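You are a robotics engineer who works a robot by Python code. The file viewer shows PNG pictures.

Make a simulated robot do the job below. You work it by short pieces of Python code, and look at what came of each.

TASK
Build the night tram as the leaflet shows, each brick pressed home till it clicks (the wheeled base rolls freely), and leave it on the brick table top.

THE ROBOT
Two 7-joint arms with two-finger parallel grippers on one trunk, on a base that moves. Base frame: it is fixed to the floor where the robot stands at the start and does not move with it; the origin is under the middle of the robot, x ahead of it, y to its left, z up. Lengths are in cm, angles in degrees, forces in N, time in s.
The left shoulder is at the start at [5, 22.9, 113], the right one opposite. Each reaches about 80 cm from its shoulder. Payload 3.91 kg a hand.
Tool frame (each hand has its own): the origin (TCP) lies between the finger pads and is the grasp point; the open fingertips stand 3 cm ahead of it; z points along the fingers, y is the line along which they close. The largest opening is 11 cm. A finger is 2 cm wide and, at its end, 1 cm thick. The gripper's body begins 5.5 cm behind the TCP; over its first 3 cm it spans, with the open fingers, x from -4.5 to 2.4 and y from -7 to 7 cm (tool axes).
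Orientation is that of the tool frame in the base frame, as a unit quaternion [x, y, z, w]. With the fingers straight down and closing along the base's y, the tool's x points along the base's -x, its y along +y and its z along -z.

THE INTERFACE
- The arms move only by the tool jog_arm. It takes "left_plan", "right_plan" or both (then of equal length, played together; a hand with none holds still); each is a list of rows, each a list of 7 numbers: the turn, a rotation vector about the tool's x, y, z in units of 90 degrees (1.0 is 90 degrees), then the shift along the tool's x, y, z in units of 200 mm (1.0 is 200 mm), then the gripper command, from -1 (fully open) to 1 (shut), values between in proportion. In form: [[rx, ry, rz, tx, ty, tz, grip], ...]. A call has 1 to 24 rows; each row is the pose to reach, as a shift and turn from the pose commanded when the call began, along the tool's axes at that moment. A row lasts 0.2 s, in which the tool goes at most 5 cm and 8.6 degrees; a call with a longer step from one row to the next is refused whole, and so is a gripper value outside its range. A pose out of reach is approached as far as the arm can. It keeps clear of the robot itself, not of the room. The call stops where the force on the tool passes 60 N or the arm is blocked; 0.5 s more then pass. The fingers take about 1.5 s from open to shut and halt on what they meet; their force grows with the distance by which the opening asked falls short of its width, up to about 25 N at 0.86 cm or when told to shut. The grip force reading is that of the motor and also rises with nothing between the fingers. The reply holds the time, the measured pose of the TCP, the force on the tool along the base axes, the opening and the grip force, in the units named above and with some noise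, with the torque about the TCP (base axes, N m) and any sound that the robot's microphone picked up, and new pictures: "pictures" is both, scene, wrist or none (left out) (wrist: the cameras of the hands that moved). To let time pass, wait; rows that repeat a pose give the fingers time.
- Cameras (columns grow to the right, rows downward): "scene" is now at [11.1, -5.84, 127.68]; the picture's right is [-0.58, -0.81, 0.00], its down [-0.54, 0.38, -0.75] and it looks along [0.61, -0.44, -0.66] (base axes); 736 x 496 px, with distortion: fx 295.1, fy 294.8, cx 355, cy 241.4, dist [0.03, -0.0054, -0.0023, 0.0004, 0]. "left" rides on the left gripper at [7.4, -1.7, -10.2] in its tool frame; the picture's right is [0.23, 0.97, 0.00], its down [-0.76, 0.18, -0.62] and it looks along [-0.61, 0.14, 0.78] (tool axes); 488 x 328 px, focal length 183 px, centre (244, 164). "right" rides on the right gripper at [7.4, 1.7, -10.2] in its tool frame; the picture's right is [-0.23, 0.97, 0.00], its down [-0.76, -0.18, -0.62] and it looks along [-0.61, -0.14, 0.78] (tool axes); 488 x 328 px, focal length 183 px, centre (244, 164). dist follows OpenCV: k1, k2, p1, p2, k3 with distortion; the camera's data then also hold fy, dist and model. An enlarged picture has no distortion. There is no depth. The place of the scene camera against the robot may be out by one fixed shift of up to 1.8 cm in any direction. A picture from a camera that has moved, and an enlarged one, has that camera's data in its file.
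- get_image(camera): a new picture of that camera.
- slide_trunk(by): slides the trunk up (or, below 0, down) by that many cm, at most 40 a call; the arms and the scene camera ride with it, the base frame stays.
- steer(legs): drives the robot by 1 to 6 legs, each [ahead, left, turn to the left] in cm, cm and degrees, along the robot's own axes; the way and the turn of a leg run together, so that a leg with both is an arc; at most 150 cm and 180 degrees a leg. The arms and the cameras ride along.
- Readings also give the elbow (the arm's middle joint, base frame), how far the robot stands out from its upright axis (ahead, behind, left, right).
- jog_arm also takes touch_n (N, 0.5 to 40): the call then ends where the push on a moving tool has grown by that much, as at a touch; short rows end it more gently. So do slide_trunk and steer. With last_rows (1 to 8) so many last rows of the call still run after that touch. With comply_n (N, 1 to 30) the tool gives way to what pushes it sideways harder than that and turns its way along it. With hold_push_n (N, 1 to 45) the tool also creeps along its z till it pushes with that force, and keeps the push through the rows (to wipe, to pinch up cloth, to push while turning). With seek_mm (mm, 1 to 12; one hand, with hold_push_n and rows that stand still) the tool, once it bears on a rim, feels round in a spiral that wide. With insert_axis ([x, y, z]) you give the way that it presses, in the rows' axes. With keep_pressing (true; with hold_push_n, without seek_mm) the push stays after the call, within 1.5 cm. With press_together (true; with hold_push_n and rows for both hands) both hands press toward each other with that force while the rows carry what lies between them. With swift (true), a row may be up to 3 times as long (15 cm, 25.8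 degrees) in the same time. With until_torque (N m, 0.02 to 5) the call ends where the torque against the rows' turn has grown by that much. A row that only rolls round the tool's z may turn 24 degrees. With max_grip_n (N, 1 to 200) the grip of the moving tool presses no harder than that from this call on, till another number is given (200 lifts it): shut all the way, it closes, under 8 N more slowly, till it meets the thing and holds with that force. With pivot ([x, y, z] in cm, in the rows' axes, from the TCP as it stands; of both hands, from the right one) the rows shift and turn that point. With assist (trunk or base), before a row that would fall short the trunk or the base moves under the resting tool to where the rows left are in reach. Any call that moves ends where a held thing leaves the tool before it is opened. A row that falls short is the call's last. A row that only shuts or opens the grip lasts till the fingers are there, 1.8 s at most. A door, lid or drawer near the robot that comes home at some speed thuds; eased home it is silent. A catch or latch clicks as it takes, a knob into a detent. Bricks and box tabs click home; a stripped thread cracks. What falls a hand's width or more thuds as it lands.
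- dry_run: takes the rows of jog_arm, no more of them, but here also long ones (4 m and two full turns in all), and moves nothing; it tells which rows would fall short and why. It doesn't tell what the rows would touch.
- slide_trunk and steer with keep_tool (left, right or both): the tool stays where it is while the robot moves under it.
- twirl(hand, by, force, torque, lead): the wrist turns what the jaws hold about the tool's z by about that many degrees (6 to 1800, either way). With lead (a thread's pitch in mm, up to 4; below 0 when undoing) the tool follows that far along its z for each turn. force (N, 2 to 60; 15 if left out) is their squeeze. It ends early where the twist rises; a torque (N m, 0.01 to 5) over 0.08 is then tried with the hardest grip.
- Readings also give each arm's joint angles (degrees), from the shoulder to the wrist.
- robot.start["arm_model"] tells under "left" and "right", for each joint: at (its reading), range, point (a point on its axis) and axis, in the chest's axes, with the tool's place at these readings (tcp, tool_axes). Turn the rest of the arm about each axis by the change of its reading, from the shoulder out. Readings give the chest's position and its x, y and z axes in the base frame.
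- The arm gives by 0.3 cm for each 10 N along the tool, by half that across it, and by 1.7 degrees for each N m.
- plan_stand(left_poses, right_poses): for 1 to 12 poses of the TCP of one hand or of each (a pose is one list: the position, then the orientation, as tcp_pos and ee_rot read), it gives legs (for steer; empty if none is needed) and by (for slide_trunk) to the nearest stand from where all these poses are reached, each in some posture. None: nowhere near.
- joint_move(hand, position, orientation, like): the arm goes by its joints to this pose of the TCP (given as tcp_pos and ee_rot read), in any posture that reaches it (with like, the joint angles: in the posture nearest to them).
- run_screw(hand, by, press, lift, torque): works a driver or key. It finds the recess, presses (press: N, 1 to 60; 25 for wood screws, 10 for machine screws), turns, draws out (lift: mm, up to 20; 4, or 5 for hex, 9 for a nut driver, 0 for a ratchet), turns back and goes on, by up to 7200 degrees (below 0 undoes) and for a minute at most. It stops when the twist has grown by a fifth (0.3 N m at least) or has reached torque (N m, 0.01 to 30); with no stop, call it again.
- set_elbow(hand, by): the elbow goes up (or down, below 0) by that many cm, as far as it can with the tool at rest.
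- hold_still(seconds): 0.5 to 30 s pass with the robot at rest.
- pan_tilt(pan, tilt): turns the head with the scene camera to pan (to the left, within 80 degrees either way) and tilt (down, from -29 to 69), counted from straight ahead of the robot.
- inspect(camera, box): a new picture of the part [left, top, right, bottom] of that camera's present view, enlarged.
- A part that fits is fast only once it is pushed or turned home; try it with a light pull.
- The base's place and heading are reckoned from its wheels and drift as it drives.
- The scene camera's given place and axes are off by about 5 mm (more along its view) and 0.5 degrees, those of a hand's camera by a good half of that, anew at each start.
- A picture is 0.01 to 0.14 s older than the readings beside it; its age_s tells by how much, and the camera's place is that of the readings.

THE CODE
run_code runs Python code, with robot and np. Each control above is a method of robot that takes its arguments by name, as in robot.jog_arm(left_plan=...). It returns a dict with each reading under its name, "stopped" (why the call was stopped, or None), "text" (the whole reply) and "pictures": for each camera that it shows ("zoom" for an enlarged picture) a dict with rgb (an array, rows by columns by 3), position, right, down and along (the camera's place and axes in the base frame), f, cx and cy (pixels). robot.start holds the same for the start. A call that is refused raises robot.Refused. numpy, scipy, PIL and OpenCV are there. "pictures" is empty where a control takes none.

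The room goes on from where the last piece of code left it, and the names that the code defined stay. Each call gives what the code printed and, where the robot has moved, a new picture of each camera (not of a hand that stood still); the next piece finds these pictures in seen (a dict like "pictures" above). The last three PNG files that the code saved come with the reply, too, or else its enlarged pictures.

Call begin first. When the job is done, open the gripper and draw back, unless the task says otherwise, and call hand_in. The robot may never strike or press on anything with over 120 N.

Request:
begin()

```text
The code runs in /workdir/runs/start0.
time: 0.0
left_tcp_pos: [35.23, -0.36, 112.08]
left_ee_rot: [-0.001, 1.0, 0.0, 0.0]
left_contact_force: [-1.0, 0.5, -0.2]
left_wrist_torque: [-0.04, 0.02, -0.01]
left_grip_width: 11.0
left_finger_force: 0.0
left_joint angles: [113.2, 15.2, -81.6, 100.3, -65.1, 99.4, -91.1]
left_elbow: [32.76, 28.99, 125.22]
right_tcp_pos: [32.15, -35.72, 106.58]
right_ee_rot: [0.0, 1.0, 0.0, 0.0]
right_contact_force: [0.2, 0.2, 0.0]
right_wrist_torque: [0.0, -0.01, -0.06]
right_grip_width: 10.98
right_finger_force: 0.0
right_joint angles: [71.3, 80.6, -43.2, 123.3, -76.2, 115.2, -135.5]
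right_elbow: [11.53, -53.27, 112.35]
trunk travel left (down, up): [-35.0, 15.3]
robot x, y, heading: [0.03, -0.29, 0.1]
stands out: [40.4, 29.5, 34.4, 59.9]
chest position: [0.03, 0.06, 113.01]
chest axes: [[1.0, 0.0, 0.0], [0.0, 1.0, 0.0], [0.0, 0.0, 1.0]]
head pan, tilt: [-35.5, 41.1]
at 0 s; pictures: scene, right, left
```

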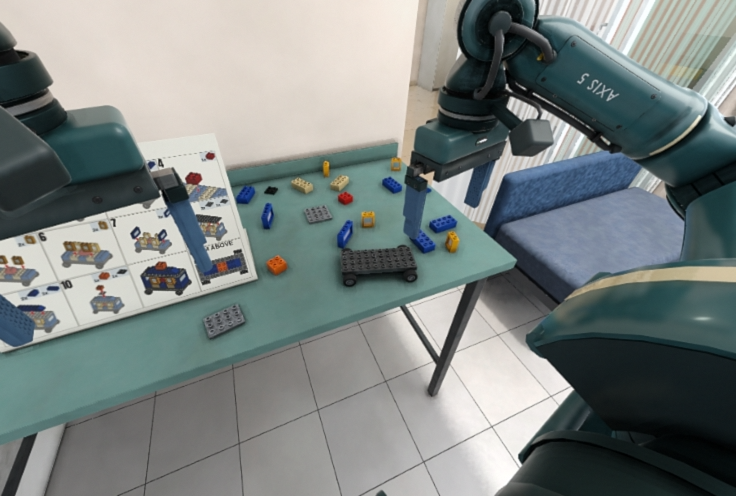

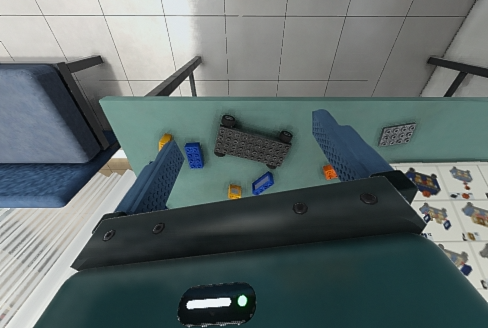

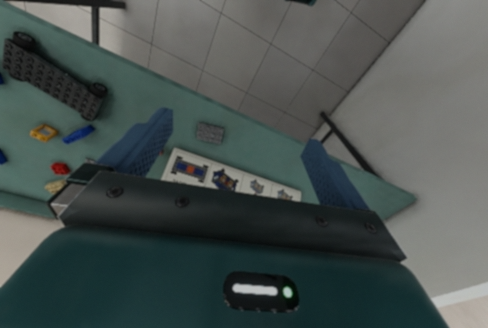

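```python
import json
s=robot.start
for k,v in s.items():
    if k not in('pictures','text'): print(k, v)
print({k:(v if k!='rgb' else v.shape) for k,v in s['pictures']['scene'].items()})
r=robot.inspect(camera='scene',box=[200,130,500,330])
print(r['text'])
print({k:(v if k!='rgb' else v.shape) for k,v in r['pictures']['zoom'].items()})
```

```text
stopped None
time 0.0
left_tcp_pos [35.23, -0.36, 112.08]
left_ee_rot [-0.001, 1.0, 0.0, 0.0]
left_contact_force [-1.0, 0.5, -0.2]
left_wrist_torque [-0.04, 0.02, -0.01]
left_grip_width 11.0
left_finger_force 0.0
left_joint angles [113.2, 15.2, -81.6, 100.3, -65.1, 99.4, -91.1]
left_elbow [32.76, 28.99, 125.22]
right_tcp_pos [32.15, -35.72, 106.58]
right_ee_rot [0.0, 1.0, 0.0, 0.0]
right_contact_force [0.2, 0.2, 0.0]
right_wrist_torque [0.0, -0.01, -0.06]
right_grip_width 10.98
right_finger_force 0.0
right_joint angles [71.3, 80.6, -43.2, 123.3, -76.2, 115.2, -135.5]
right_elbow [11.53, -53.27, 112.35]
trunk travel left (down, up) [-35.0, 15.3]
robot x, y, heading [0.03, -0.29, 0.1]
stands out [40.4, 29.5, 34.4, 59.9]
chest position [0.03, 0.06, 113.01]
chest axes [[1.0, 0.0, 0.0], [0.0, 1.0, 0.0], [0.0, 0.0, 1.0]]
head pan, tilt [-35.5, 41.1]
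arm_model {'left': {'at': [113.18, 15.19, -81.65, 100.32, -65.07, 99.4, -91.07], 'range': [[-66.0, 170.0], [-23.0, 147.0], [-147.0, 147.0], [2.0, 144.0], [-164.0, 164.0], [-115.0, 115.0], [-172.0, 172.0]], 'point': [[5.0, 16.46, 0.0], [5.0, 22.9, 0.0], [13.25, 25.34, 3.53], [32.86, 29.11, 12.25], [34.86, 19.82, 14.65], [35.25, -0.3, 17.99], [35.25, -0.31, 12.49]], 'axis': [[0.0, -1.0, 0.0], [-0.3936, 0.0, 0.9193], [-0.8872, -0.262, -0.3798], [0.4244, -0.1402, -0.8946], [-0.0192, 0.9863, -0.1637], [0.9998, 0.0195, 0.0001], [-0.0001, 0.0004, 1.0]], 'slides': [False, False, False, False, False, False, False], 'tcp': [35.25, -0.31, -1.01], 'tool_axes': [[-1.0, -0.0008, -0.0001], [-0.0008, 1.0, -0.0004], [0.0001, -0.0004, -1.0]]}, 'right': {'at': [71.33, 80.56, -43.23, 123.26, -76.2, 115.16, -135.46], 'range': [[-66.0, 170.0], [-23.0, 147.0], [-147.0, 147.0], [2.0, 144.0], [-164.0, 164.0], [-115.0, 115.0], [-172.0, 172.0]], 'point': [[5.0, -16.46, 0.0], [5.0, -22.9, 0.0], [6.44, -32.07, -0.49], [11.56, -53.26, -0.68], [18.97, -48.69, 3.83], [32.13, -35.73, 12.51], [32.13, -35.74, 7.01]], 'axis': [[0.0, -1.0, 0.0], [-0.3202, 0.0, -0.9474], [0.1553, -0.9865, -0.0525], [-0.4617, -0.1195, 0.879], [0.6451, 0.6349, 0.4251], [-0.7014, 0.7127, -0.0002], [0.0, -0.0002, -1.0]], 'slides': [False, False, False, False, False, False, False], 'tcp': [32.13, -35.74, -6.49], 'tool_axes': [[-1.0, 0.0, 0.0], [0.0, 1.0, -0.0002], [0.0, -0.0002, -1.0]]}}
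{'position': array([ 11.1 ,  -5.84, 127.68]), 'right': array([-0.5809, -0.814 ,  0.    ]), 'down': array([-0.5355,  0.3821, -0.7531]), 'along': array([ 0.613 , -0.4375, -0.6579]), 'f': 295.1, 'cx': 355.0, 'cy': 241.4, 'fy': 294.8, 'dist': array([ 0.03  , -0.0054, -0.0023,  0.0004,  0.    ]), 'model': 'radial', 'age_s': 0.032, 'rgb': (496, 736, 3)}
2.47 times; it has an f, cx and cy of its own
{'position': array([ 11.1 ,  -5.84, 127.68]), 'right': array([-0.5809, -0.814 ,  0.    ]), 'down': array([-0.5355,  0.3821, -0.7531]), 'along': array([ 0.613 , -0.4375, -0.6579]), 'f': 729.4, 'cx': 380.3, 'cy': 276.9, 'age_s': 0.032, 'rgb': (499, 736, 3)}
at 0 s; pictures: 002_zoom.png
```

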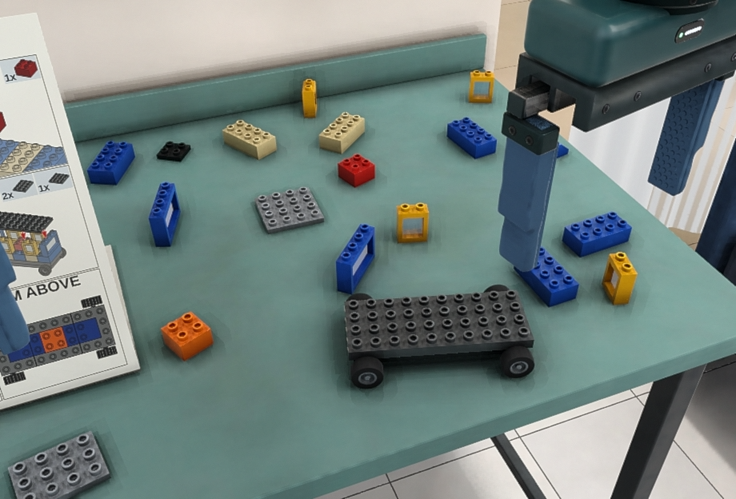

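```python
import numpy as np, cv2, time
from scipy.spatial.transform import Rotation as Rot
from PIL import Image
ST={'last':robot.start}
GR={'left':-1.0,'right':-1.0}
def upd(r):
    if 'left_tcp_pos' in r: ST['last']=r
    return r
def pose(h):
    r=ST['last']; return np.array(r[h+'_tcp_pos'],float), Rot.from_quat(r[h+'_ee_rot'])
def brief(r,h=None):
    for hh in ([h] if h else ['left','right']):
        print(hh,'pos',r[hh+'_tcp_pos'],'rot',r[hh+'_ee_rot'],'F',r[hh+'_contact_force'],'w',r[hh+'_grip_width'],'gf',r[hh+'_finger_force'],'stop',r['stopped'])
def Rdown(yaw):
    # yaw 0 : tool x = -X , y=+Y, z=-Z ; yaw about base z
    return Rot.from_euler('z',yaw,degrees=True)*Rot.from_quat([0,1,0,0])
def rows_to(h,p,R,grip,step=4.0,astep=7.5,minrows=1,P0=None):
    p0,R0=pose(h) if P0 is None else P0
    d=R0.inv().apply(np.array(p,float)-p0)
    rv=(R0.inv()*R).as_rotvec()
    n=int(max(minrows,np.ceil(np.linalg.norm(d)/step),np.ceil(np.degrees(np.linalg.norm(rv))/astep)))
    return [list(rv*(i/n)/(np.pi/2))+list(d*(i/n)/20)+[grip] for i in range(1,n+1)]
def move(h,p=None,R=None,grip=None,step=4.0,astep=7.5,pictures=None,verbose=True,**kw):
    if grip is None: grip=GR[h]
    GR[h]=grip
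    if p is None: p=pose(h)[0]
    if R is None: R=pose(h)[1]
    while True:
        rows=rows_to(h,p,R,grip,step,astep)
        more=len(rows)>24
        a={h+'_plan':[[float(x) for x in q] for q in rows[:24]]}
        if pictures and not more: a['pictures']=pictures
        r=upd(robot.jog_arm(**a,**kw))
        if r['stopped'] or not more: break
    if verbose: brief(r,h)
    return r
r=move('left',[30,30,112],Rdown(0),pictures='scene')
print(r['text'])
r=robot.pan_tilt(pan=0,tilt=38); upd(r)
```

```text
left pos [30.08, 30.0, 111.95] rot [0.0, 1.0, -0.002, 0.0] F [0.4, 0.1, 0.1] w 11.0 gf 0.1 stop None
time: 2.1
left_tcp_pos: [30.08, 30.0, 111.95]
left_ee_rot: [0.0, 1.0, -0.002, 0.0]
left_contact_force: [0.4, 0.1, 0.1]
left_wrist_torque: [0.01, 0.02, 0.01]
left_grip_width: 11.0
left_finger_force: 0.1
left_joint angles: [109.6, 73.8, -72.2, 125.4, -62.1, 115.3, -121.1]
left_elbow: [14.57, 52.21, 117.09]
right_tcp_pos: [32.16, -35.73, 106.57]
right_ee_rot: [0.0, 1.0, 0.0, 0.0]
right_contact_force: [0.3, 0.0, 0.1]
right_wrist_torque: [-0.01, 0.02, -0.01]
right_grip_width: 10.98
right_finger_force: 0.0
right_joint angles: [71.2, 80.7, -43.3, 123.3, -76.2, 115.0, -135.5]
right_elbow: [11.66, -53.38, 112.48]
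left joints allow a turn about the tool's z of: [50.0, -290.0]
trunk travel left (down, up): [-35.0, 15.3]
robot x, y, heading: [0.03, -0.29, 0.1]
stands out: [37.0, 29.5, 58.7, 59.9]
chest position: [-0.05, 0.02, 113.14]
chest axes: [[1.0, -0.0001, -0.0001], [0.0001, 1.0, 0.0001], [0.0001, -0.0001, 1.0]]
head pan, tilt: [-35.5, 41.1]
at 4 s; pictures: scene, left
```

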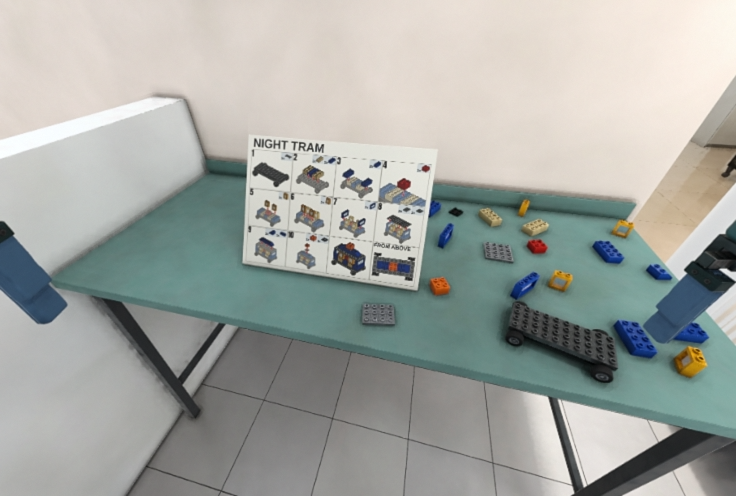

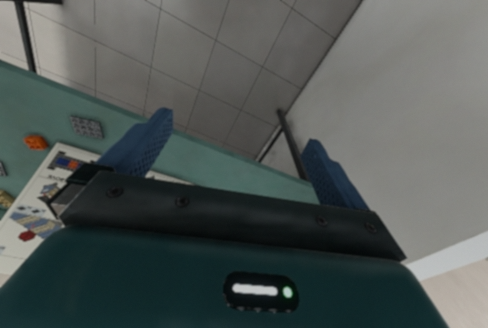

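```python
r=robot.inspect(camera='scene',box=[235,125,445,295])
r=robot.inspect(camera='scene',box=[240,145,350,220])
r=robot.inspect(camera='scene',box=[330,150,440,225])
```

```text
at 4 s; pictures: 006_zoom.png, 007_zoom.png, 008_zoom.png
```

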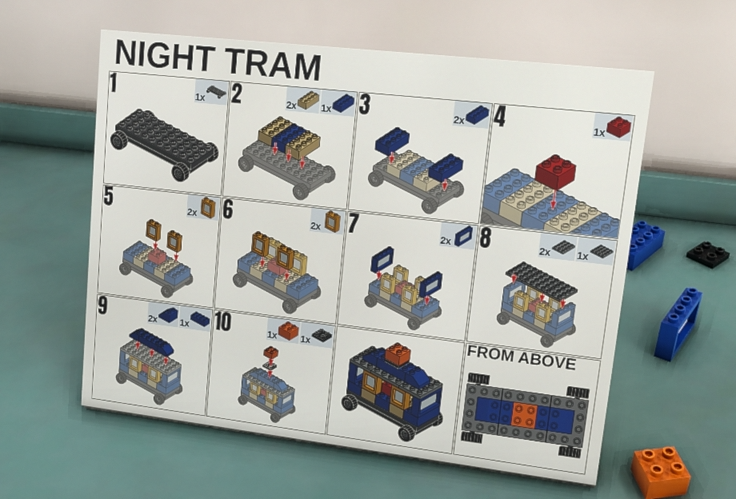

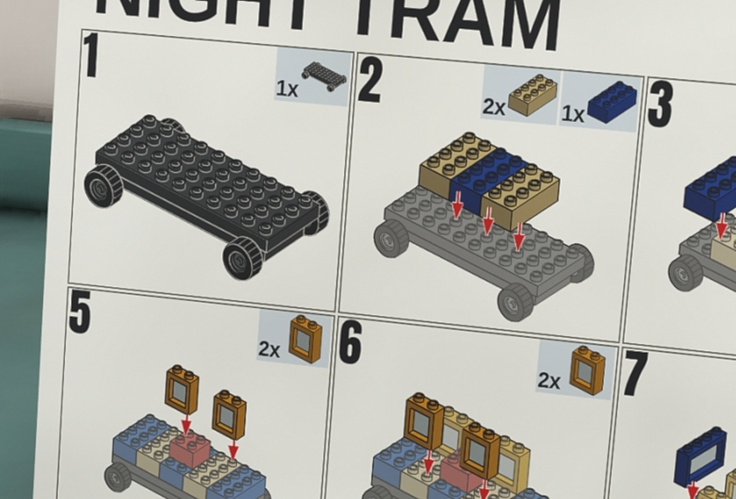

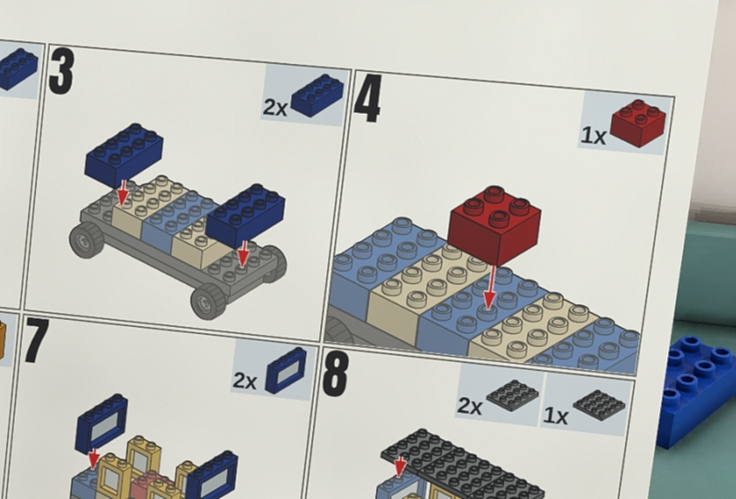

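```python
r=robot.inspect(camera='scene',box=[240,185,340,275])
r=robot.inspect(camera='scene',box=[325,190,430,250])
r=robot.inspect(camera='scene',box=[320,225,430,295])
```

```text
at 4 s; pictures: 009_zoom.png, 010_zoom.png, 011_zoom.png
```

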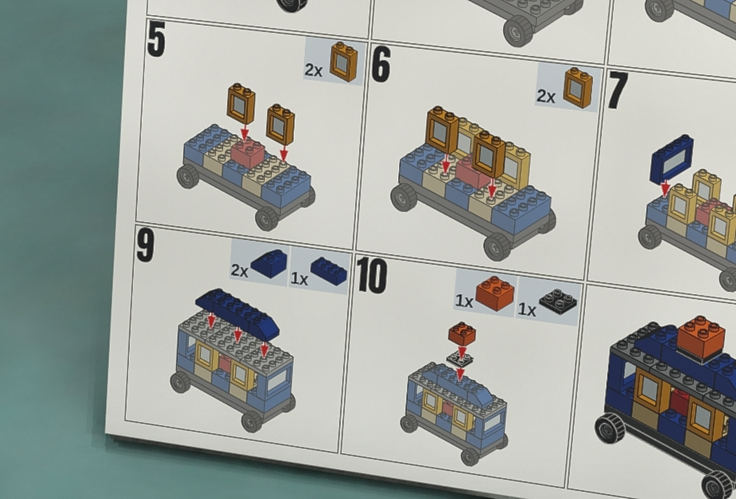

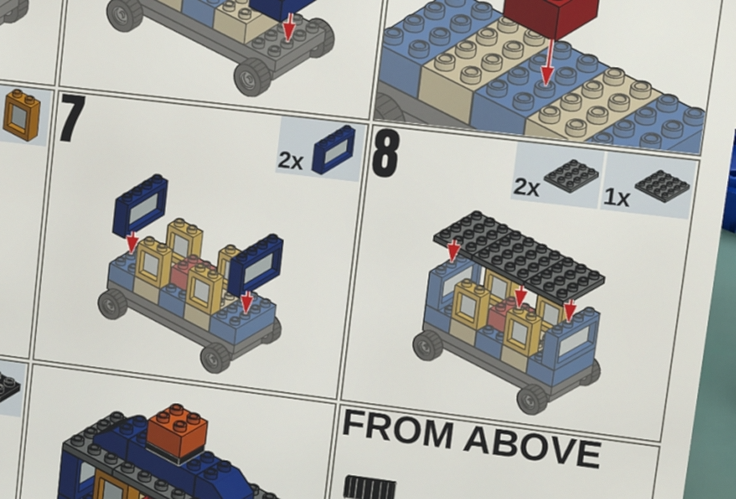

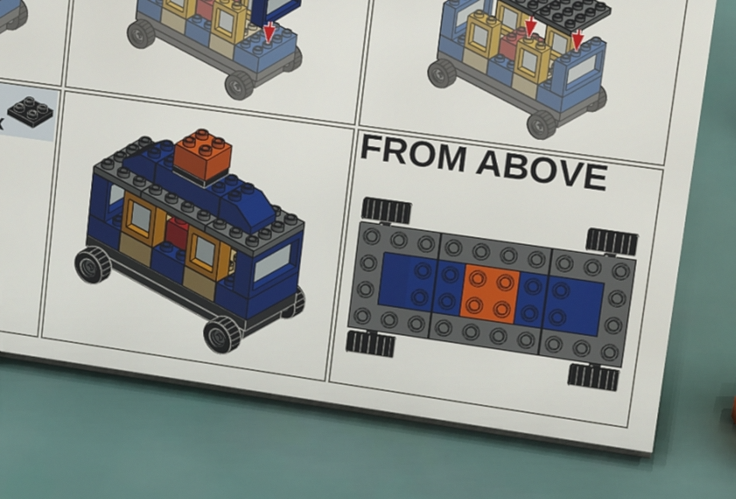

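```python
r=robot.inspect(camera='scene',box=[245,188,295,232])
r=robot.inspect(camera='scene',box=[286,192,336,236])
r=robot.inspect(camera='scene',box=[329,196,379,240])
```

```text
at 4 s; pictures: 012_zoom.png, 013_zoom.png, 014_zoom.png
```

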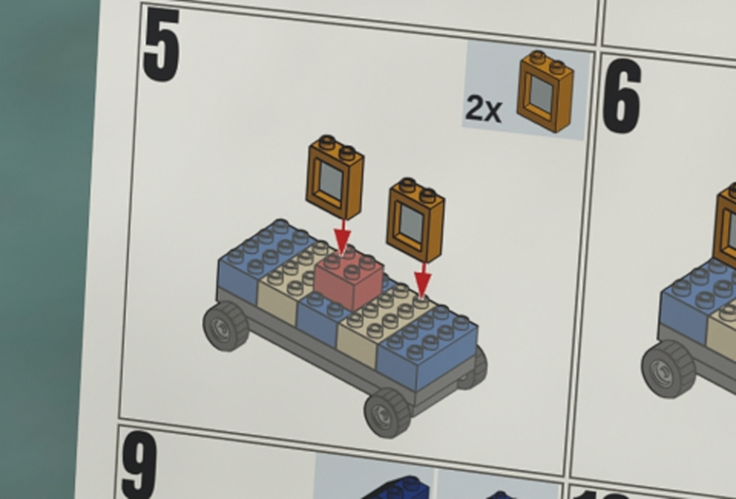

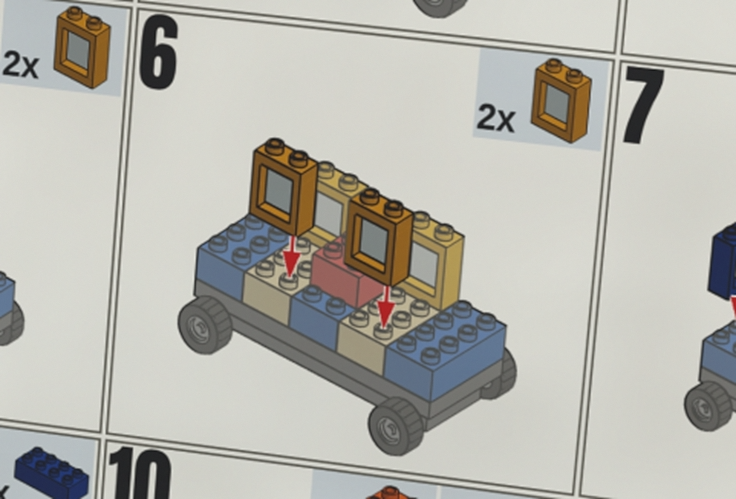

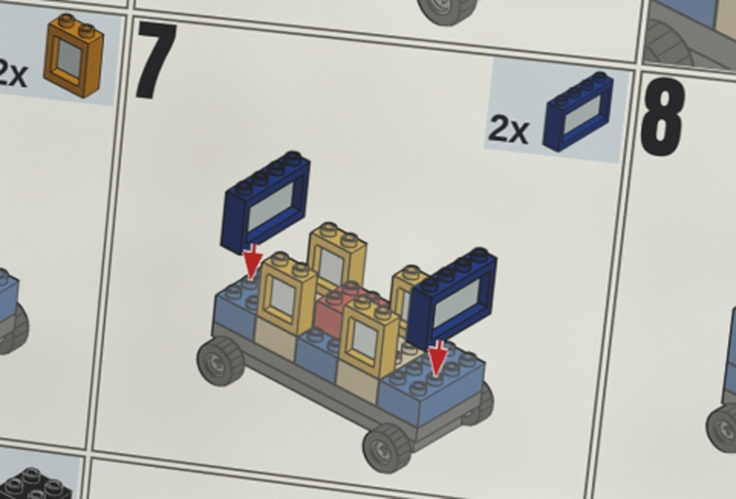

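```python
r=robot.inspect(camera='scene',box=[374,200,428,246])
r=robot.inspect(camera='scene',box=[241,226,291,270])
r=robot.inspect(camera='scene',box=[283,230,333,276])
```

```text
at 4 s; pictures: 015_zoom.png, 016_zoom.png, 017_zoom.png
```

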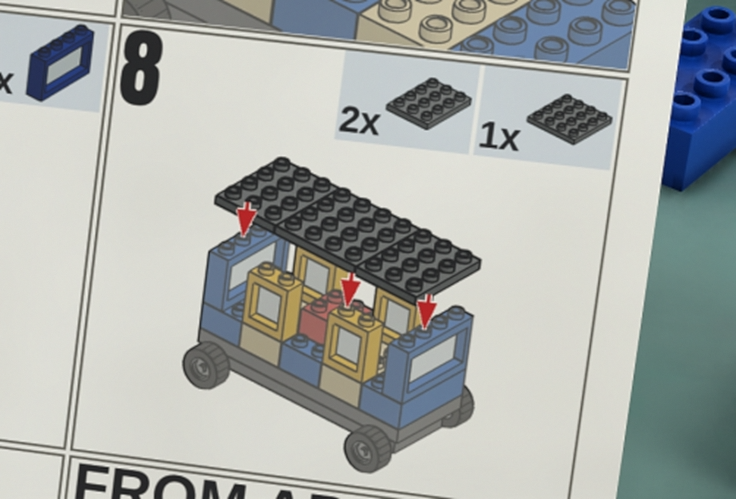

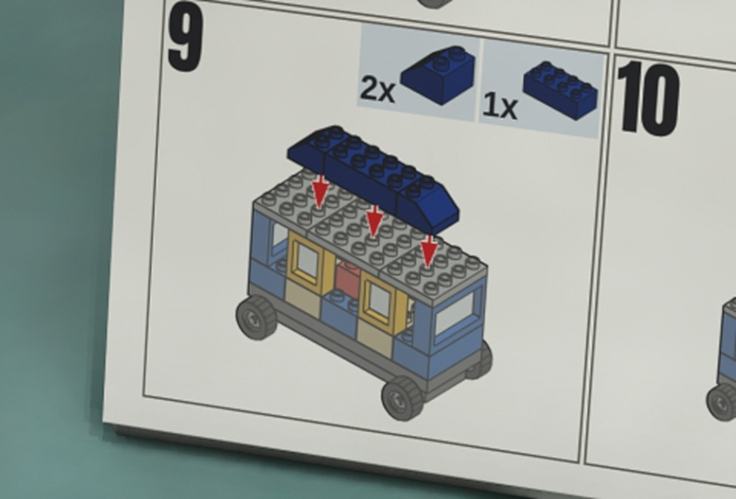

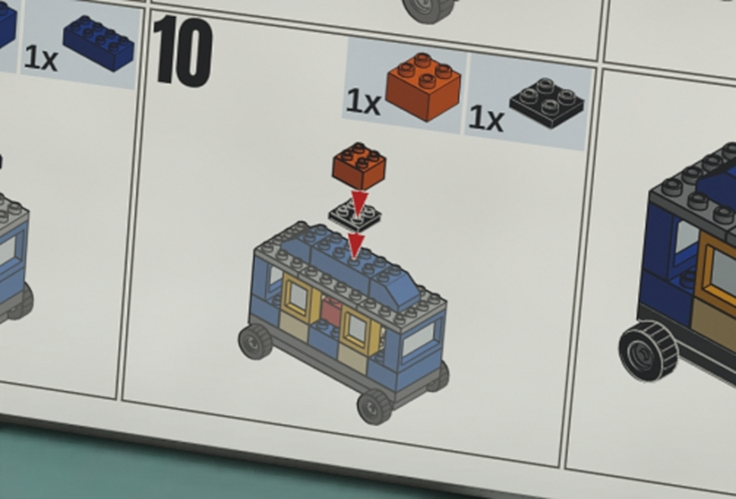

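```python
r=robot.inspect(camera='scene',box=[325,236,425,288])
r=move('right',[25,-50,112],Rdown(0))
r=upd(robot.pan_tilt(pan=-30,tilt=45))
r=robot.inspect(camera='scene',box=[230,100,530,300])
```

```text
right pos [24.86, -49.8, 111.98] rot [-0.001, 1.0, 0.001, 0.0] F [0.1, 0.0, 0.3] w 10.98 gf 0.0 stop None
at 6 s; pictures: scene, right, 018_zoom.png, 021_zoom.png
```

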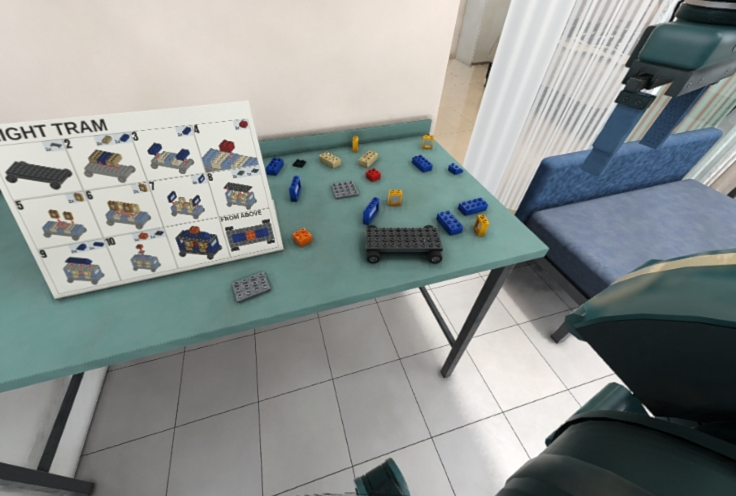

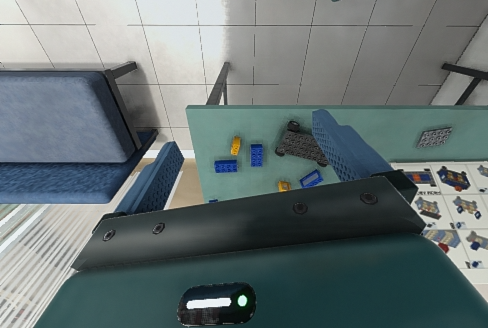

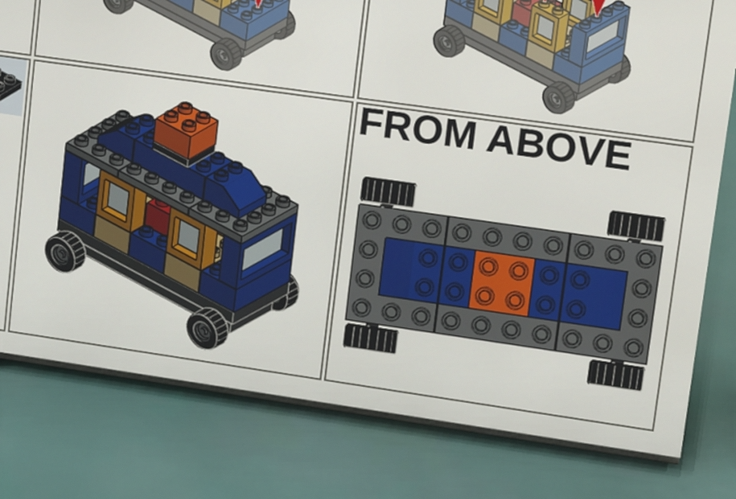

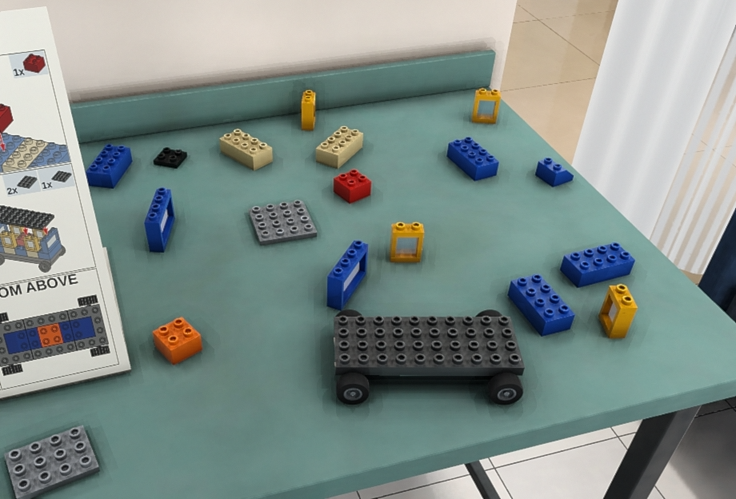

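```python
def ray(c,uv):
    u,v=uv
    if 'dist' in c and c.get('dist') is not None:
        K=np.array([[c['f'],0,c['cx']],[0,c.get('fy',c['f']),c['cy']],[0,0,1]])
        x,y=cv2.undistortPoints(np.array([[[u,v]]],float),K,np.array(c['dist'],float))[0,0]
    else:
        x=(u-c['cx'])/c['f']; y=(v-c['cy'])/c['f']
    d=np.array(c['along'])+x*np.array(c['right'])+y*np.array(c['down'])
    return np.array(c['position'],float), d/np.linalg.norm(d)
def onz(c,uv,z):
    o,d=ray(c,uv); return o+d*(z-o[2])/d[2]
def proj(c,P):
    P=np.atleast_2d(np.array(P,float))-np.array(c['position'])
    x=P@np.array(c['right']); y=P@np.array(c['down']); z=P@np.array(c['along'])
    x=x/z;y=y/z
    if c.get('dist') is not None:
        k1,k2,p1,p2,k3=c['dist']; r2=x*x+y*y; s=1+k1*r2+k2*r2**2+k3*r2**3
        x,y=x*s+2*p1*x*y+p2*(r2+2*x*x), y*s+p1*(r2+2*y*y)+2*p2*x*y
    return np.stack([c['cx']+c['f']*x,c['cy']+c.get('fy',c['f'])*y],1)
def tri(obs):
    A=np.zeros((3,3));b=np.zeros(3)
    for c,uv in obs:
        o,d=ray(c,uv); M=np.eye(3)-np.outer(d,d); A+=M; b+=M@o
    P=np.linalg.solve(A,b)
    return P,[round(float(np.linalg.norm((np.eye(3)-np.outer(ray(c,uv)[1],ray(c,uv)[1]))@(P-ray(c,uv)[0]))),2) for c,uv in obs]
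np.set_printoptions(precision=2,suppress=True,linewidth=160)
S0=robot.start['pictures']
sc=seen['scene']; rc=seen['right']
print(seen.keys())
print('corner',tri([(sc,(548,250)),(rc,(186,105)),(S0['right'],(99,97)),(S0['scene'],(516,261))]))
print('plate',tri([(sc,(252,286)),(rc,(435,137)),(S0['right'],(398,134)),(S0['left'],(209,132)),(S0['scene'],(224,320))]))
Z1=r['pictures']['zoom']
```

```text
dict_keys(['scene', 'right', 'left'])
corner (array([ 30.11, -66.16,  77.76]), [0.53, 0.62, 0.6, 0.43])
plate (array([52.06, -4.98, 80.2 ]), [0.72, 0.53, 0.51, 0.7, 0.7])
at 6 s; pictures: none, as the robot has not moved
```

```python
zt=78.8
for n,uv in dict(corner=(548,250),edge1=(300,311),edge2=(0,386),far_corner=(432,135),far2=(262,152),leafL=(56,297),leafR=(286,249)).items():
    print(n,onz(sc,uv,zt))
for n,(uv,h) in dict(blueA=((110,159),2),black=((170,155),.6),tanA=((246,143),2),tanB=((340,140),2),yA=((309,93),4),yB=((487,92),4),blueB=((472,152),2),slope=((552,165),2),red=((352,180),2),g44=((283,218),.6),bwA=((160,199),4),bwB=((348,255),4),yC=((407,228),4),blueC=((540,296),2),blueD=((597,258),2),yD=((622,296),4),orange=((177,332),2),g34=((52,460),.6),base=((428,340),3)).items():
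    print(n,onz(Z1,uv,zt+h))
for uv in [(335,318),(516,316),(523,362),(333,365)]: print(onz(Z1,uv,zt+3))
```

```text
corner [ 29.16 -64.62  78.8 ]
edge1 [ 42.21 -10.83  78.8 ]
edge2 [52.91 33.36 78.8 ]
far_corner [ 85.67 -79.56  78.8 ]
far2 [104.14 -23.24  78.8 ]
leafL [68.39 27.98 78.8 ]
leafR [ 58.67 -14.28  78.8 ]
blueA [ 91.64 -23.59  80.8 ]
black [ 91.21 -31.02  79.4 ]
tanA [ 86.81 -39.59  80.8 ]
tanB [ 81.56 -50.16  80.8 ]
yA [ 91.04 -51.15  82.8 ]
yB [ 79.49 -71.71  82.8 ]
blueB [ 70.96 -62.66  80.8 ]
slope [ 63.78 -69.04  80.8 ]
red [ 72.99 -46.49  80.8 ]
g44 [ 72.09 -36.78  79.4 ]
bwA [ 77.52 -24.69  82.8 ]
bwB [ 59.04 -37.03  82.8 ]
yC [ 59.82 -44.7   82.8 ]
blueC [ 46.44 -51.13  80.8 ]
blueD [ 48.   -60.32  80.8 ]
yD [ 41.13 -55.7   82.8 ]
orange [ 59.33 -18.74  80.8 ]
g34 [51.98 -4.66 79.4 ]
base [ 46.17 -37.36  81.8 ]
[ 52.77 -31.72  81.8 ]
[ 44.67 -46.27  81.8 ]
[ 39.87 -42.82  81.8 ]
[ 47.77 -28.44  81.8 ]
at 6 s; pictures: none, as the robot has not moved
```

```python
def save(img,name):
    Image.fromarray(np.ascontiguousarray(img).astype(np.uint8)).save(name)
r=upd(robot.pan_tilt(pan=0,tilt=69)); save(r['pictures']['scene']['rgb'],'a.png'); c1=r['pictures']['scene']
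r=upd(robot.pan_tilt(pan=-75,tilt=50)); save(r['pictures']['scene']['rgb'],'b.png'); c2=r['pictures']['scene']
print(c1['position'],c2['position'])
```

```text
[  9.31   0.01 123.76] [  5.27  -8.76 126.29]
at 10 s; pictures: scene, a.png, b.png
```

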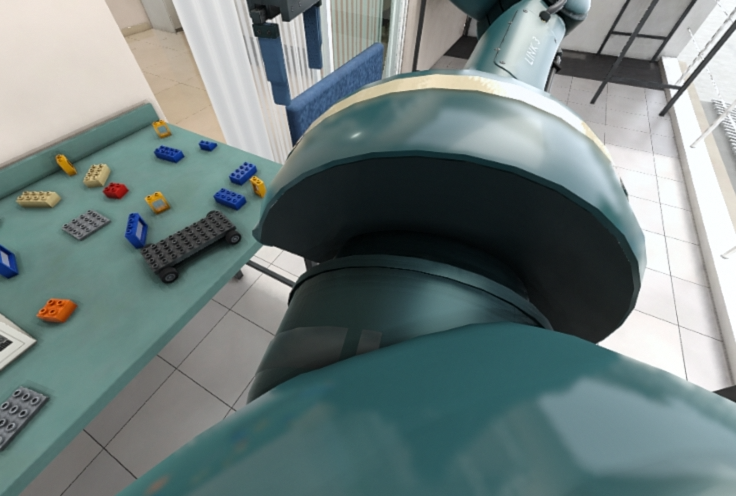

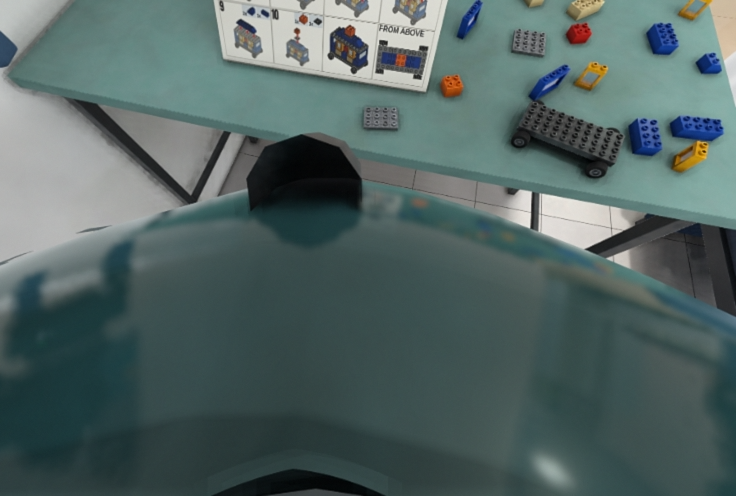

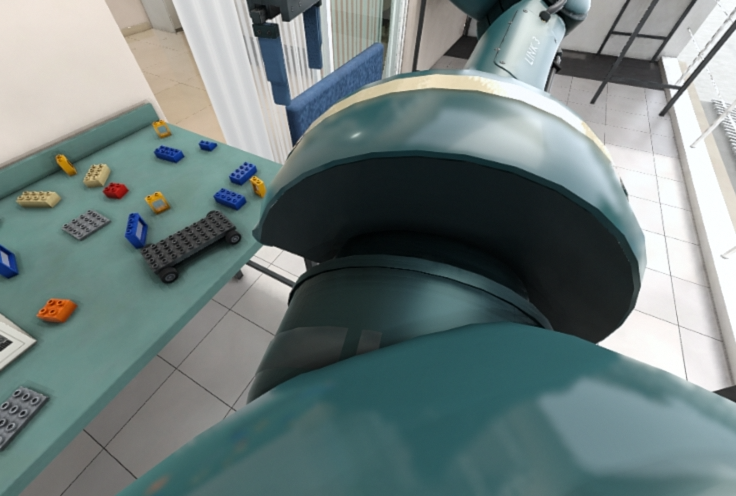

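```python
r=upd(robot.pan_tilt(pan=-20,tilt=42))
r=move('left',[32,32,112],Rdown(110))
r=move('left',[32,32,112],Rdown(200),pictures='wrist')
print(r['text'])
```

```text
left pos [31.94, 32.08, 112.06] rot [0.821, -0.571, -0.002, 0.0] F [0.2, -0.5, 0.1] w 11.0 gf 0.1 stop None
left pos [32.12, 31.98, 111.84] rot [0.985, 0.17, 0.002, 0.002] F [-0.3, -0.1, -0.5] w 11.0 gf 0.1 stop None
time: 17.4
left_tcp_pos: [32.12, 31.98, 111.84]
left_ee_rot: [0.985, 0.17, 0.002, 0.002]
left_contact_force: [-0.3, -0.1, -0.5]
left_wrist_torque: [-0.01, 0.02, 0.0]
left_grip_width: 11.0
left_finger_force: 0.1
left_joint angles: [118.8, 74.8, -84.8, 120.9, -65.1, 113.3, 71.3]
left_elbow: [13.75, 52.29, 118.32]
right_tcp_pos: [24.87, -49.77, 111.98]
right_ee_rot: [0.0, 1.0, 0.0, 0.0]
right_contact_force: [-0.5, -0.4, -1.2]
right_wrist_torque: [0.02, 0.02, -0.01]
right_grip_width: 10.98
right_finger_force: 0.1
right_joint angles: [67.7, 107.4, -38.4, 110.9, -71.7, 115.3, -169.4]
right_elbow: [-1.84, -53.08, 117.49]
left joints allow a turn about the tool's z of: [240.0, -100.0]
trunk travel left (down, up): [-35.0, 15.3]
robot x, y, heading: [0.03, -0.29, 0.1]
stands out: [41.0, 29.5, 58.6, 58.8]
chest position: [0.06, 0.11, 113.0]
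chest axes: [[1.0, 0.0, 0.0001], [0.0, 1.0, -0.0001], [-0.0001, 0.0001, 1.0]]
head pan, tilt: [-19.9, 42.0]
at 17 s; pictures: scene, left
```

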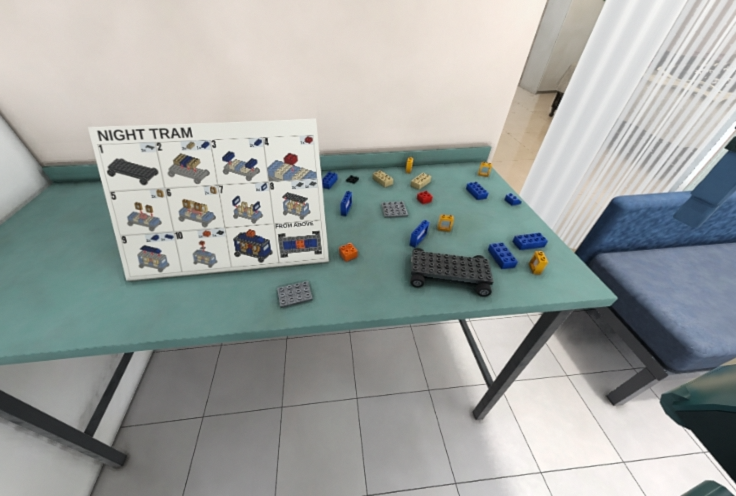

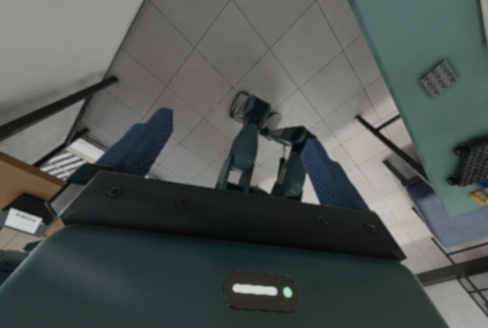

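```python
R=Rdown(200)*Rot.from_euler('y',-35,degrees=True)
print(R.as_matrix())
r=move('left',[34,30,108],R,pictures='wrist')
r=robot.inspect(camera='left',box=[130,0,400,185])
LZ=r['pictures']['zoom']
```

```text
[[ 0.77  0.34 -0.54]
 [ 0.28 -0.94 -0.2 ]
 [-0.57  0.   -0.82]]
left pos [33.91, 30.07, 107.9] rot [0.938, 0.168, -0.298, 0.054] F [-0.6, -1.3, 1.0] w 11.0 gf 0.0 stop None
at 19 s; pictures: scene, left, 031_zoom.png
```

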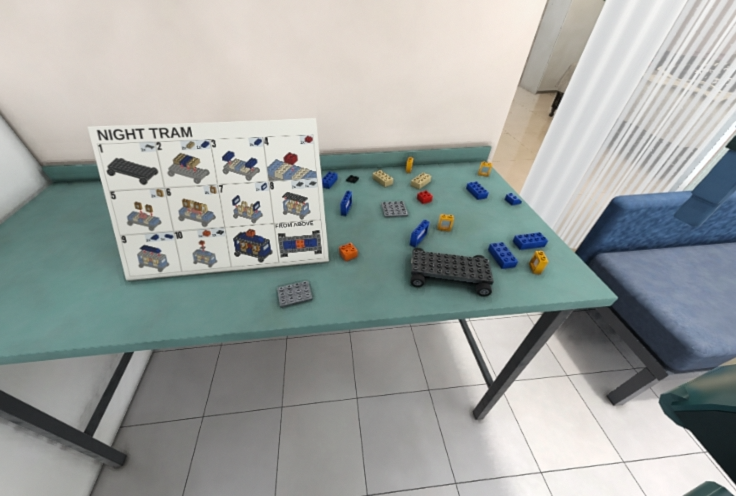

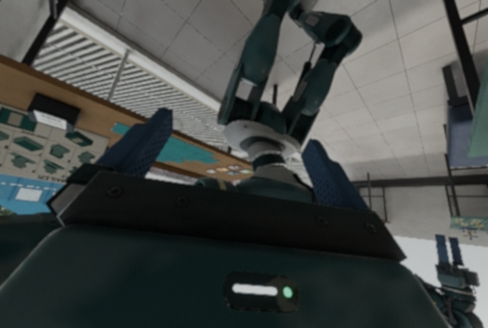

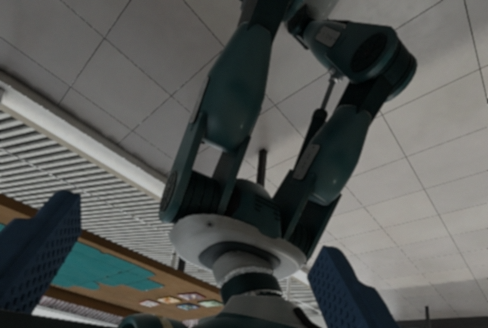

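```python
r=move('left',[32,32,112],Rdown(200))
r=move('left',[32,32,112],Rdown(100))
r=move('left',[28,32,112],Rdown(0))
r=upd(robot.steer(legs=[[0,0,-13.7],[14,-24,0]]))
print(r['text'])
r=upd(robot.pan_tilt(pan=10,tilt=42))
```

```text
left pos [31.91, 31.98, 112.0] rot [0.985, 0.172, 0.004, 0.001] F [0.7, -0.4, -0.7] w 11.0 gf 0.0 stop None
left pos [32.1, 32.09, 112.16] rot [0.765, -0.645, -0.005, 0.001] F [0.0, 0.8, -0.2] w 11.0 gf 0.0 stop None
left pos [27.95, 31.93, 112.04] rot [0.001, 1.0, -0.001, 0.003] F [-0.7, -0.6, -0.5] w 11.0 gf 0.0 stop None
time: 30.3
left_tcp_pos: [42.65, -1.13, 112.08]
left_ee_rot: [0.119, 0.993, -0.002, 0.004]
left_contact_force: [0.5, -0.7, -0.4]
left_wrist_torque: [0.02, -0.01, 0.0]
left_grip_width: 11.0
left_finger_force: 0.0
left_joint angles: [122.1, 79.5, -83.3, 127.8, -60.1, 115.1, -124.4]
left_elbow: [31.59, 23.23, 117.26]
right_tcp_pos: [20.24, -79.7, 111.95]
right_ee_rot: [0.12, 0.993, 0.0, 0.0]
right_contact_force: [-0.5, 0.4, 0.1]
right_wrist_torque: [0.0, 0.01, -0.01]
right_grip_width: 10.98
right_finger_force: 0.0
right_joint angles: [67.9, 107.4, -38.5, 110.9, -71.7, 115.3, -169.4]
right_elbow: [-6.3, -76.48, 117.32]
trunk travel left (down, up): [-35.1, 15.2]
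robot x, y, heading: [7.62, -25.65, -13.8]
stands out: [32.6, 29.5, 59.4, 58.8]
chest position: [7.82, -25.56, 113.03]
chest axes: [[0.9716, -0.2367, 0.0003], [0.2367, 0.9716, -0.0004], [-0.0002, 0.0004, 1.0]]
head pan, tilt: [-19.9, 42.0]
at 32 s; pictures: scene, right, left
```

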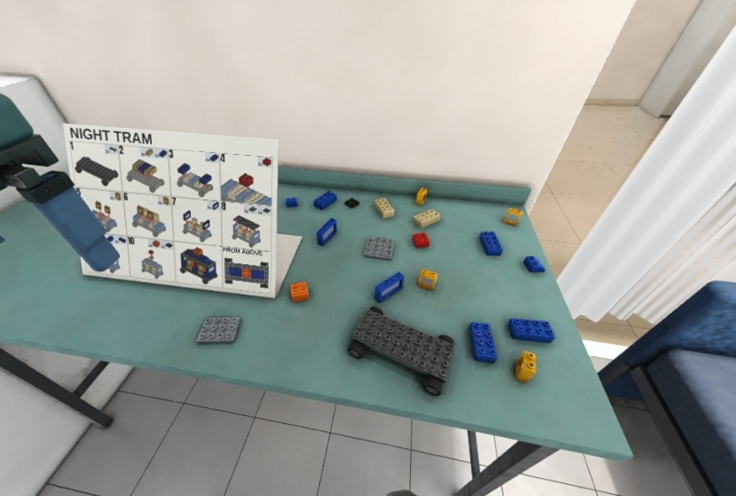

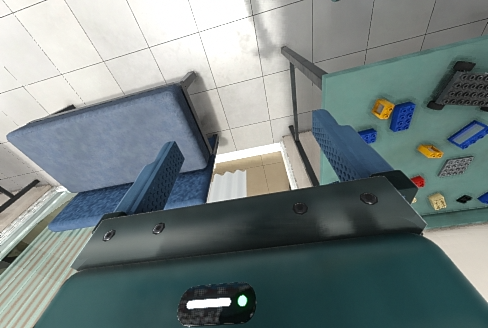

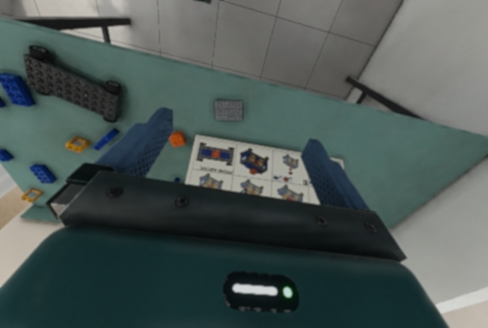

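```python
TH=-13.7
RT=Rot.from_euler('z',TH,degrees=True)
def W(u,v,z): return RT.apply([u,v,z])
def T(P): return RT.inv().apply(P)
def RD(yaw=0,tilt=0): # yaw in the table frame; tilt>0 points the fingers toward tool -x (forward at yaw 0)
    return Rdown(TH+yaw)*Rot.from_euler('y',-tilt,degrees=True)
sc=seen['scene']
for n,(uv,z) in dict(ltl=((64,124),0),corner=((633,456),79),e2=((0,338),79),back=((530,205),79),back2=((280,183),79),leafBR=((275,295),79),leafback=((302,237),79),slope2=((291,201),80.5)).items():
    if z: print(n,T(onz(sc,uv,z)))
print('leaf top right',T(tri([(sc,(279,140)),(c1,(0,0))][:1]+[(robot.start['pictures']['scene'],(214,133))])[0]))
r=upd(robot.slide_trunk(by=14))
print(T(pose('left')[0]),T(pose('right')[0]))
r=move('left',W(62,5,128),RD(0,40),pictures='wrist')
```

```text
corner [ 43.57 -55.97  79.  ]
e2 [43.27 45.16 79.  ]
back [103.02 -57.6   79.  ]
back2 [102.27  16.06  79.  ]
leafBR [60.49  1.35 79.  ]
leafback [78.77  1.45 79.  ]
slope2 [91.34  8.45 80.5 ]
leaf top right [ 74.42   0.92 105.75]
[ 41.63   9.06 126.09] [ 38.73 -72.79 125.9 ]
left pos [61.07, -9.66, 127.6] rot [0.113, 0.933, -0.041, 0.34] F [-0.3, 0.1, -0.7] w 11.0 gf 0.0 stop None
at 35 s; pictures: scene, right, left
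```

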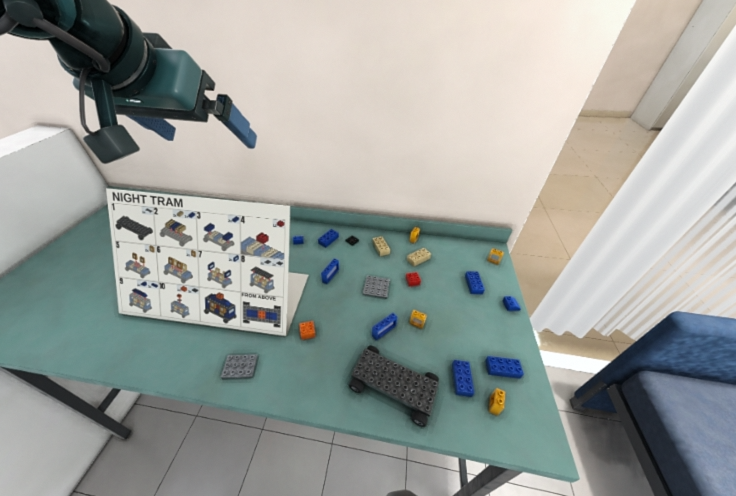

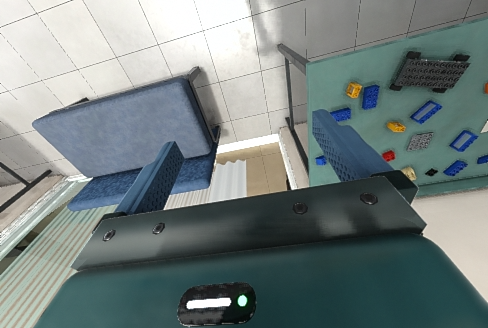

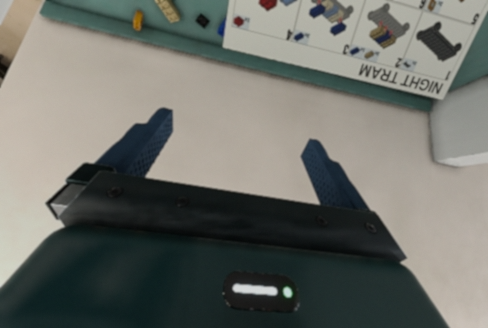

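```python
def dry(h,p,R,grip=None):
    p0,R0=pose(h)
    d=R0.inv().apply(np.array(p,float)-p0); rv=(R0.inv()*R).as_rotvec()
    r=robot.dry_run(**{h+'_plan':[[float(x) for x in list(rv/(np.pi/2))+list(d/20)+[GR[h]]]]})
    return r['text']
R=Rot.from_rotvec(W(0,-25,0),degrees=True)*RD(90)
print(T(R.apply([0,0,1])))
print(dry('left',W(82,0,122),R))
r=move('left',W(82,0,122),R,pictures='wrist')
```

```text
[ 0.42  0.   -0.91]
every row is in reach
left pos [80.08, -19.78, 122.25] rot [-0.602, 0.769, -0.168, 0.134] F [1.0, 1.2, 0.4] w 11.0 gf 0.1 stop None
at 39 s; pictures: scene, left
```

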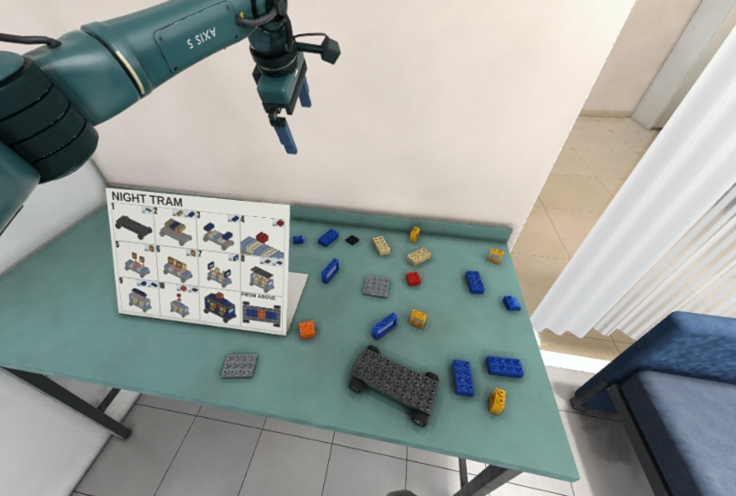

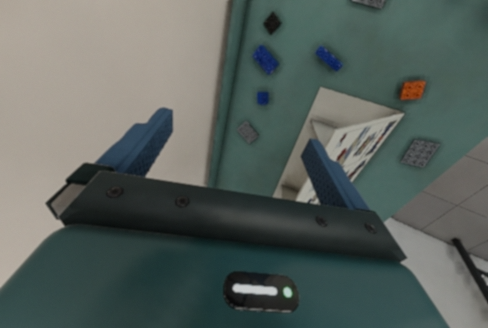

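```python
lc=seen['left']
r=robot.inspect(camera='left',box=[200,0,450,170]); Z=r['pictures']['zoom']
for n,(uv,z) in dict(g34b=((248,132),79.6),slope2=((263,98),80.5),blueA=((266,59),81),black=((273,22),79.6),bwA=((329,58),82),orange=((413,90),81),g34a=((421,152),79.6),leafback=((320,87),79),leafback2=((275,195),79)).items():
    print(n,T(onz(lc,uv,z)))
print(T(lc['position']))
```

```text
g34b [95.09 21.14 79.6 ]
slope2 [93.2   8.68 80.5 ]
blueA [95.21 -0.86 81.  ]
black [96.34 -8.39 79.6 ]
bwA [80.9  -5.06 82.  ]
orange [62.47 -4.07 81.  ]
g34a [51.76  7.44 79.6 ]
leafback [80.    1.46 79.  ]
leafback2 [78.   41.95 79.  ]
[ 79.71  -7.57 132.34]
at 39 s; pictures: 045_zoom.png
```

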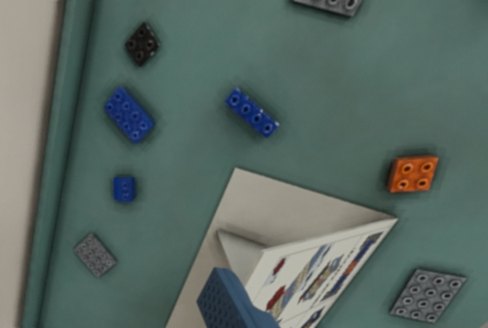

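```python
r=move('left',W(55,12,126),RD(0))
print(dry('right',W(26,-68,112),RD(90,50)))
r=move('right',W(26,-68,112),RD(90,50),pictures='wrist')
print(r['text'])
r=robot.inspect(camera='right',box=[120,0,400,190]); ZS=r['pictures']['zoom']
```

```text
left pos [56.05, -1.43, 125.98] rot [0.116, 0.993, -0.004, 0.001] F [-0.7, -0.3, -0.7] w 11.0 gf 0.0 stop None
right hand would fall short: row 1 (row 1: joint 6, 7 at its end (1 is at the shoulder); short by 18.5 cm and 96.0 degrees; another posture of the arm reaches the last pose; with assist the robot looks for a place from which the rows are in reach)
right pos [19.72, -79.53, 125.33] rot [0.091, 0.996, 0.012, 0.017] F [1.0, -0.7, -0.1] w 10.98 gf 0.0 stop None
time: 42.3
left_tcp_pos: [56.09, -1.39, 125.86]
left_ee_rot: [0.115, 0.993, -0.003, 0.001]
left_contact_force: [0.5, 0.4, 0.6]
left_wrist_torque: [0.01, 0.01, 0.01]
left_grip_width: 11.0
left_finger_force: 0.0
left_joint angles: [110.5, 65.8, -82.4, 100.4, -75.8, 113.7, -141.2]
left_elbow: [38.03, 18.83, 132.21]
right_tcp_pos: [19.72, -79.53, 125.33]
right_ee_rot: [0.091, 0.996, 0.012, 0.017]
right_contact_force: [1.0, -0.7, -0.1]
right_wrist_torque: [-0.01, 0.02, 0.0]
right_grip_width: 10.98
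right_finger_force: 0.0
right_joint angles: [76.5, 107.9, -45.7, 112.3, -71.4, 115.0, -172.4]
right_elbow: [-7.27, -76.45, 130.19]
right hand out of reach, approached as far as the arm can: row 1 (row 1: joint 6, 7 at its end (1 is at the shoulder); short by 0.6 cm and 3.0 degrees)
right joints allow a turn about the tool's z of: [360.0, 0.0]
trunk travel left (down, up): [-49.1, 1.2]
robot x, y, heading: [7.63, -25.68, -13.8]
stands out: [46.0, 29.5, 56.7, 58.7]
chest position: [7.88, -25.66, 127.0]
chest axes: [[0.9716, -0.2367, -0.0004], [0.2367, 0.9716, -0.0001], [0.0004, 0.0, 1.0]]
head pan, tilt: [10.1, 42.0]
at 42 s; pictures: scene, right, left, 049_zoom.png
```

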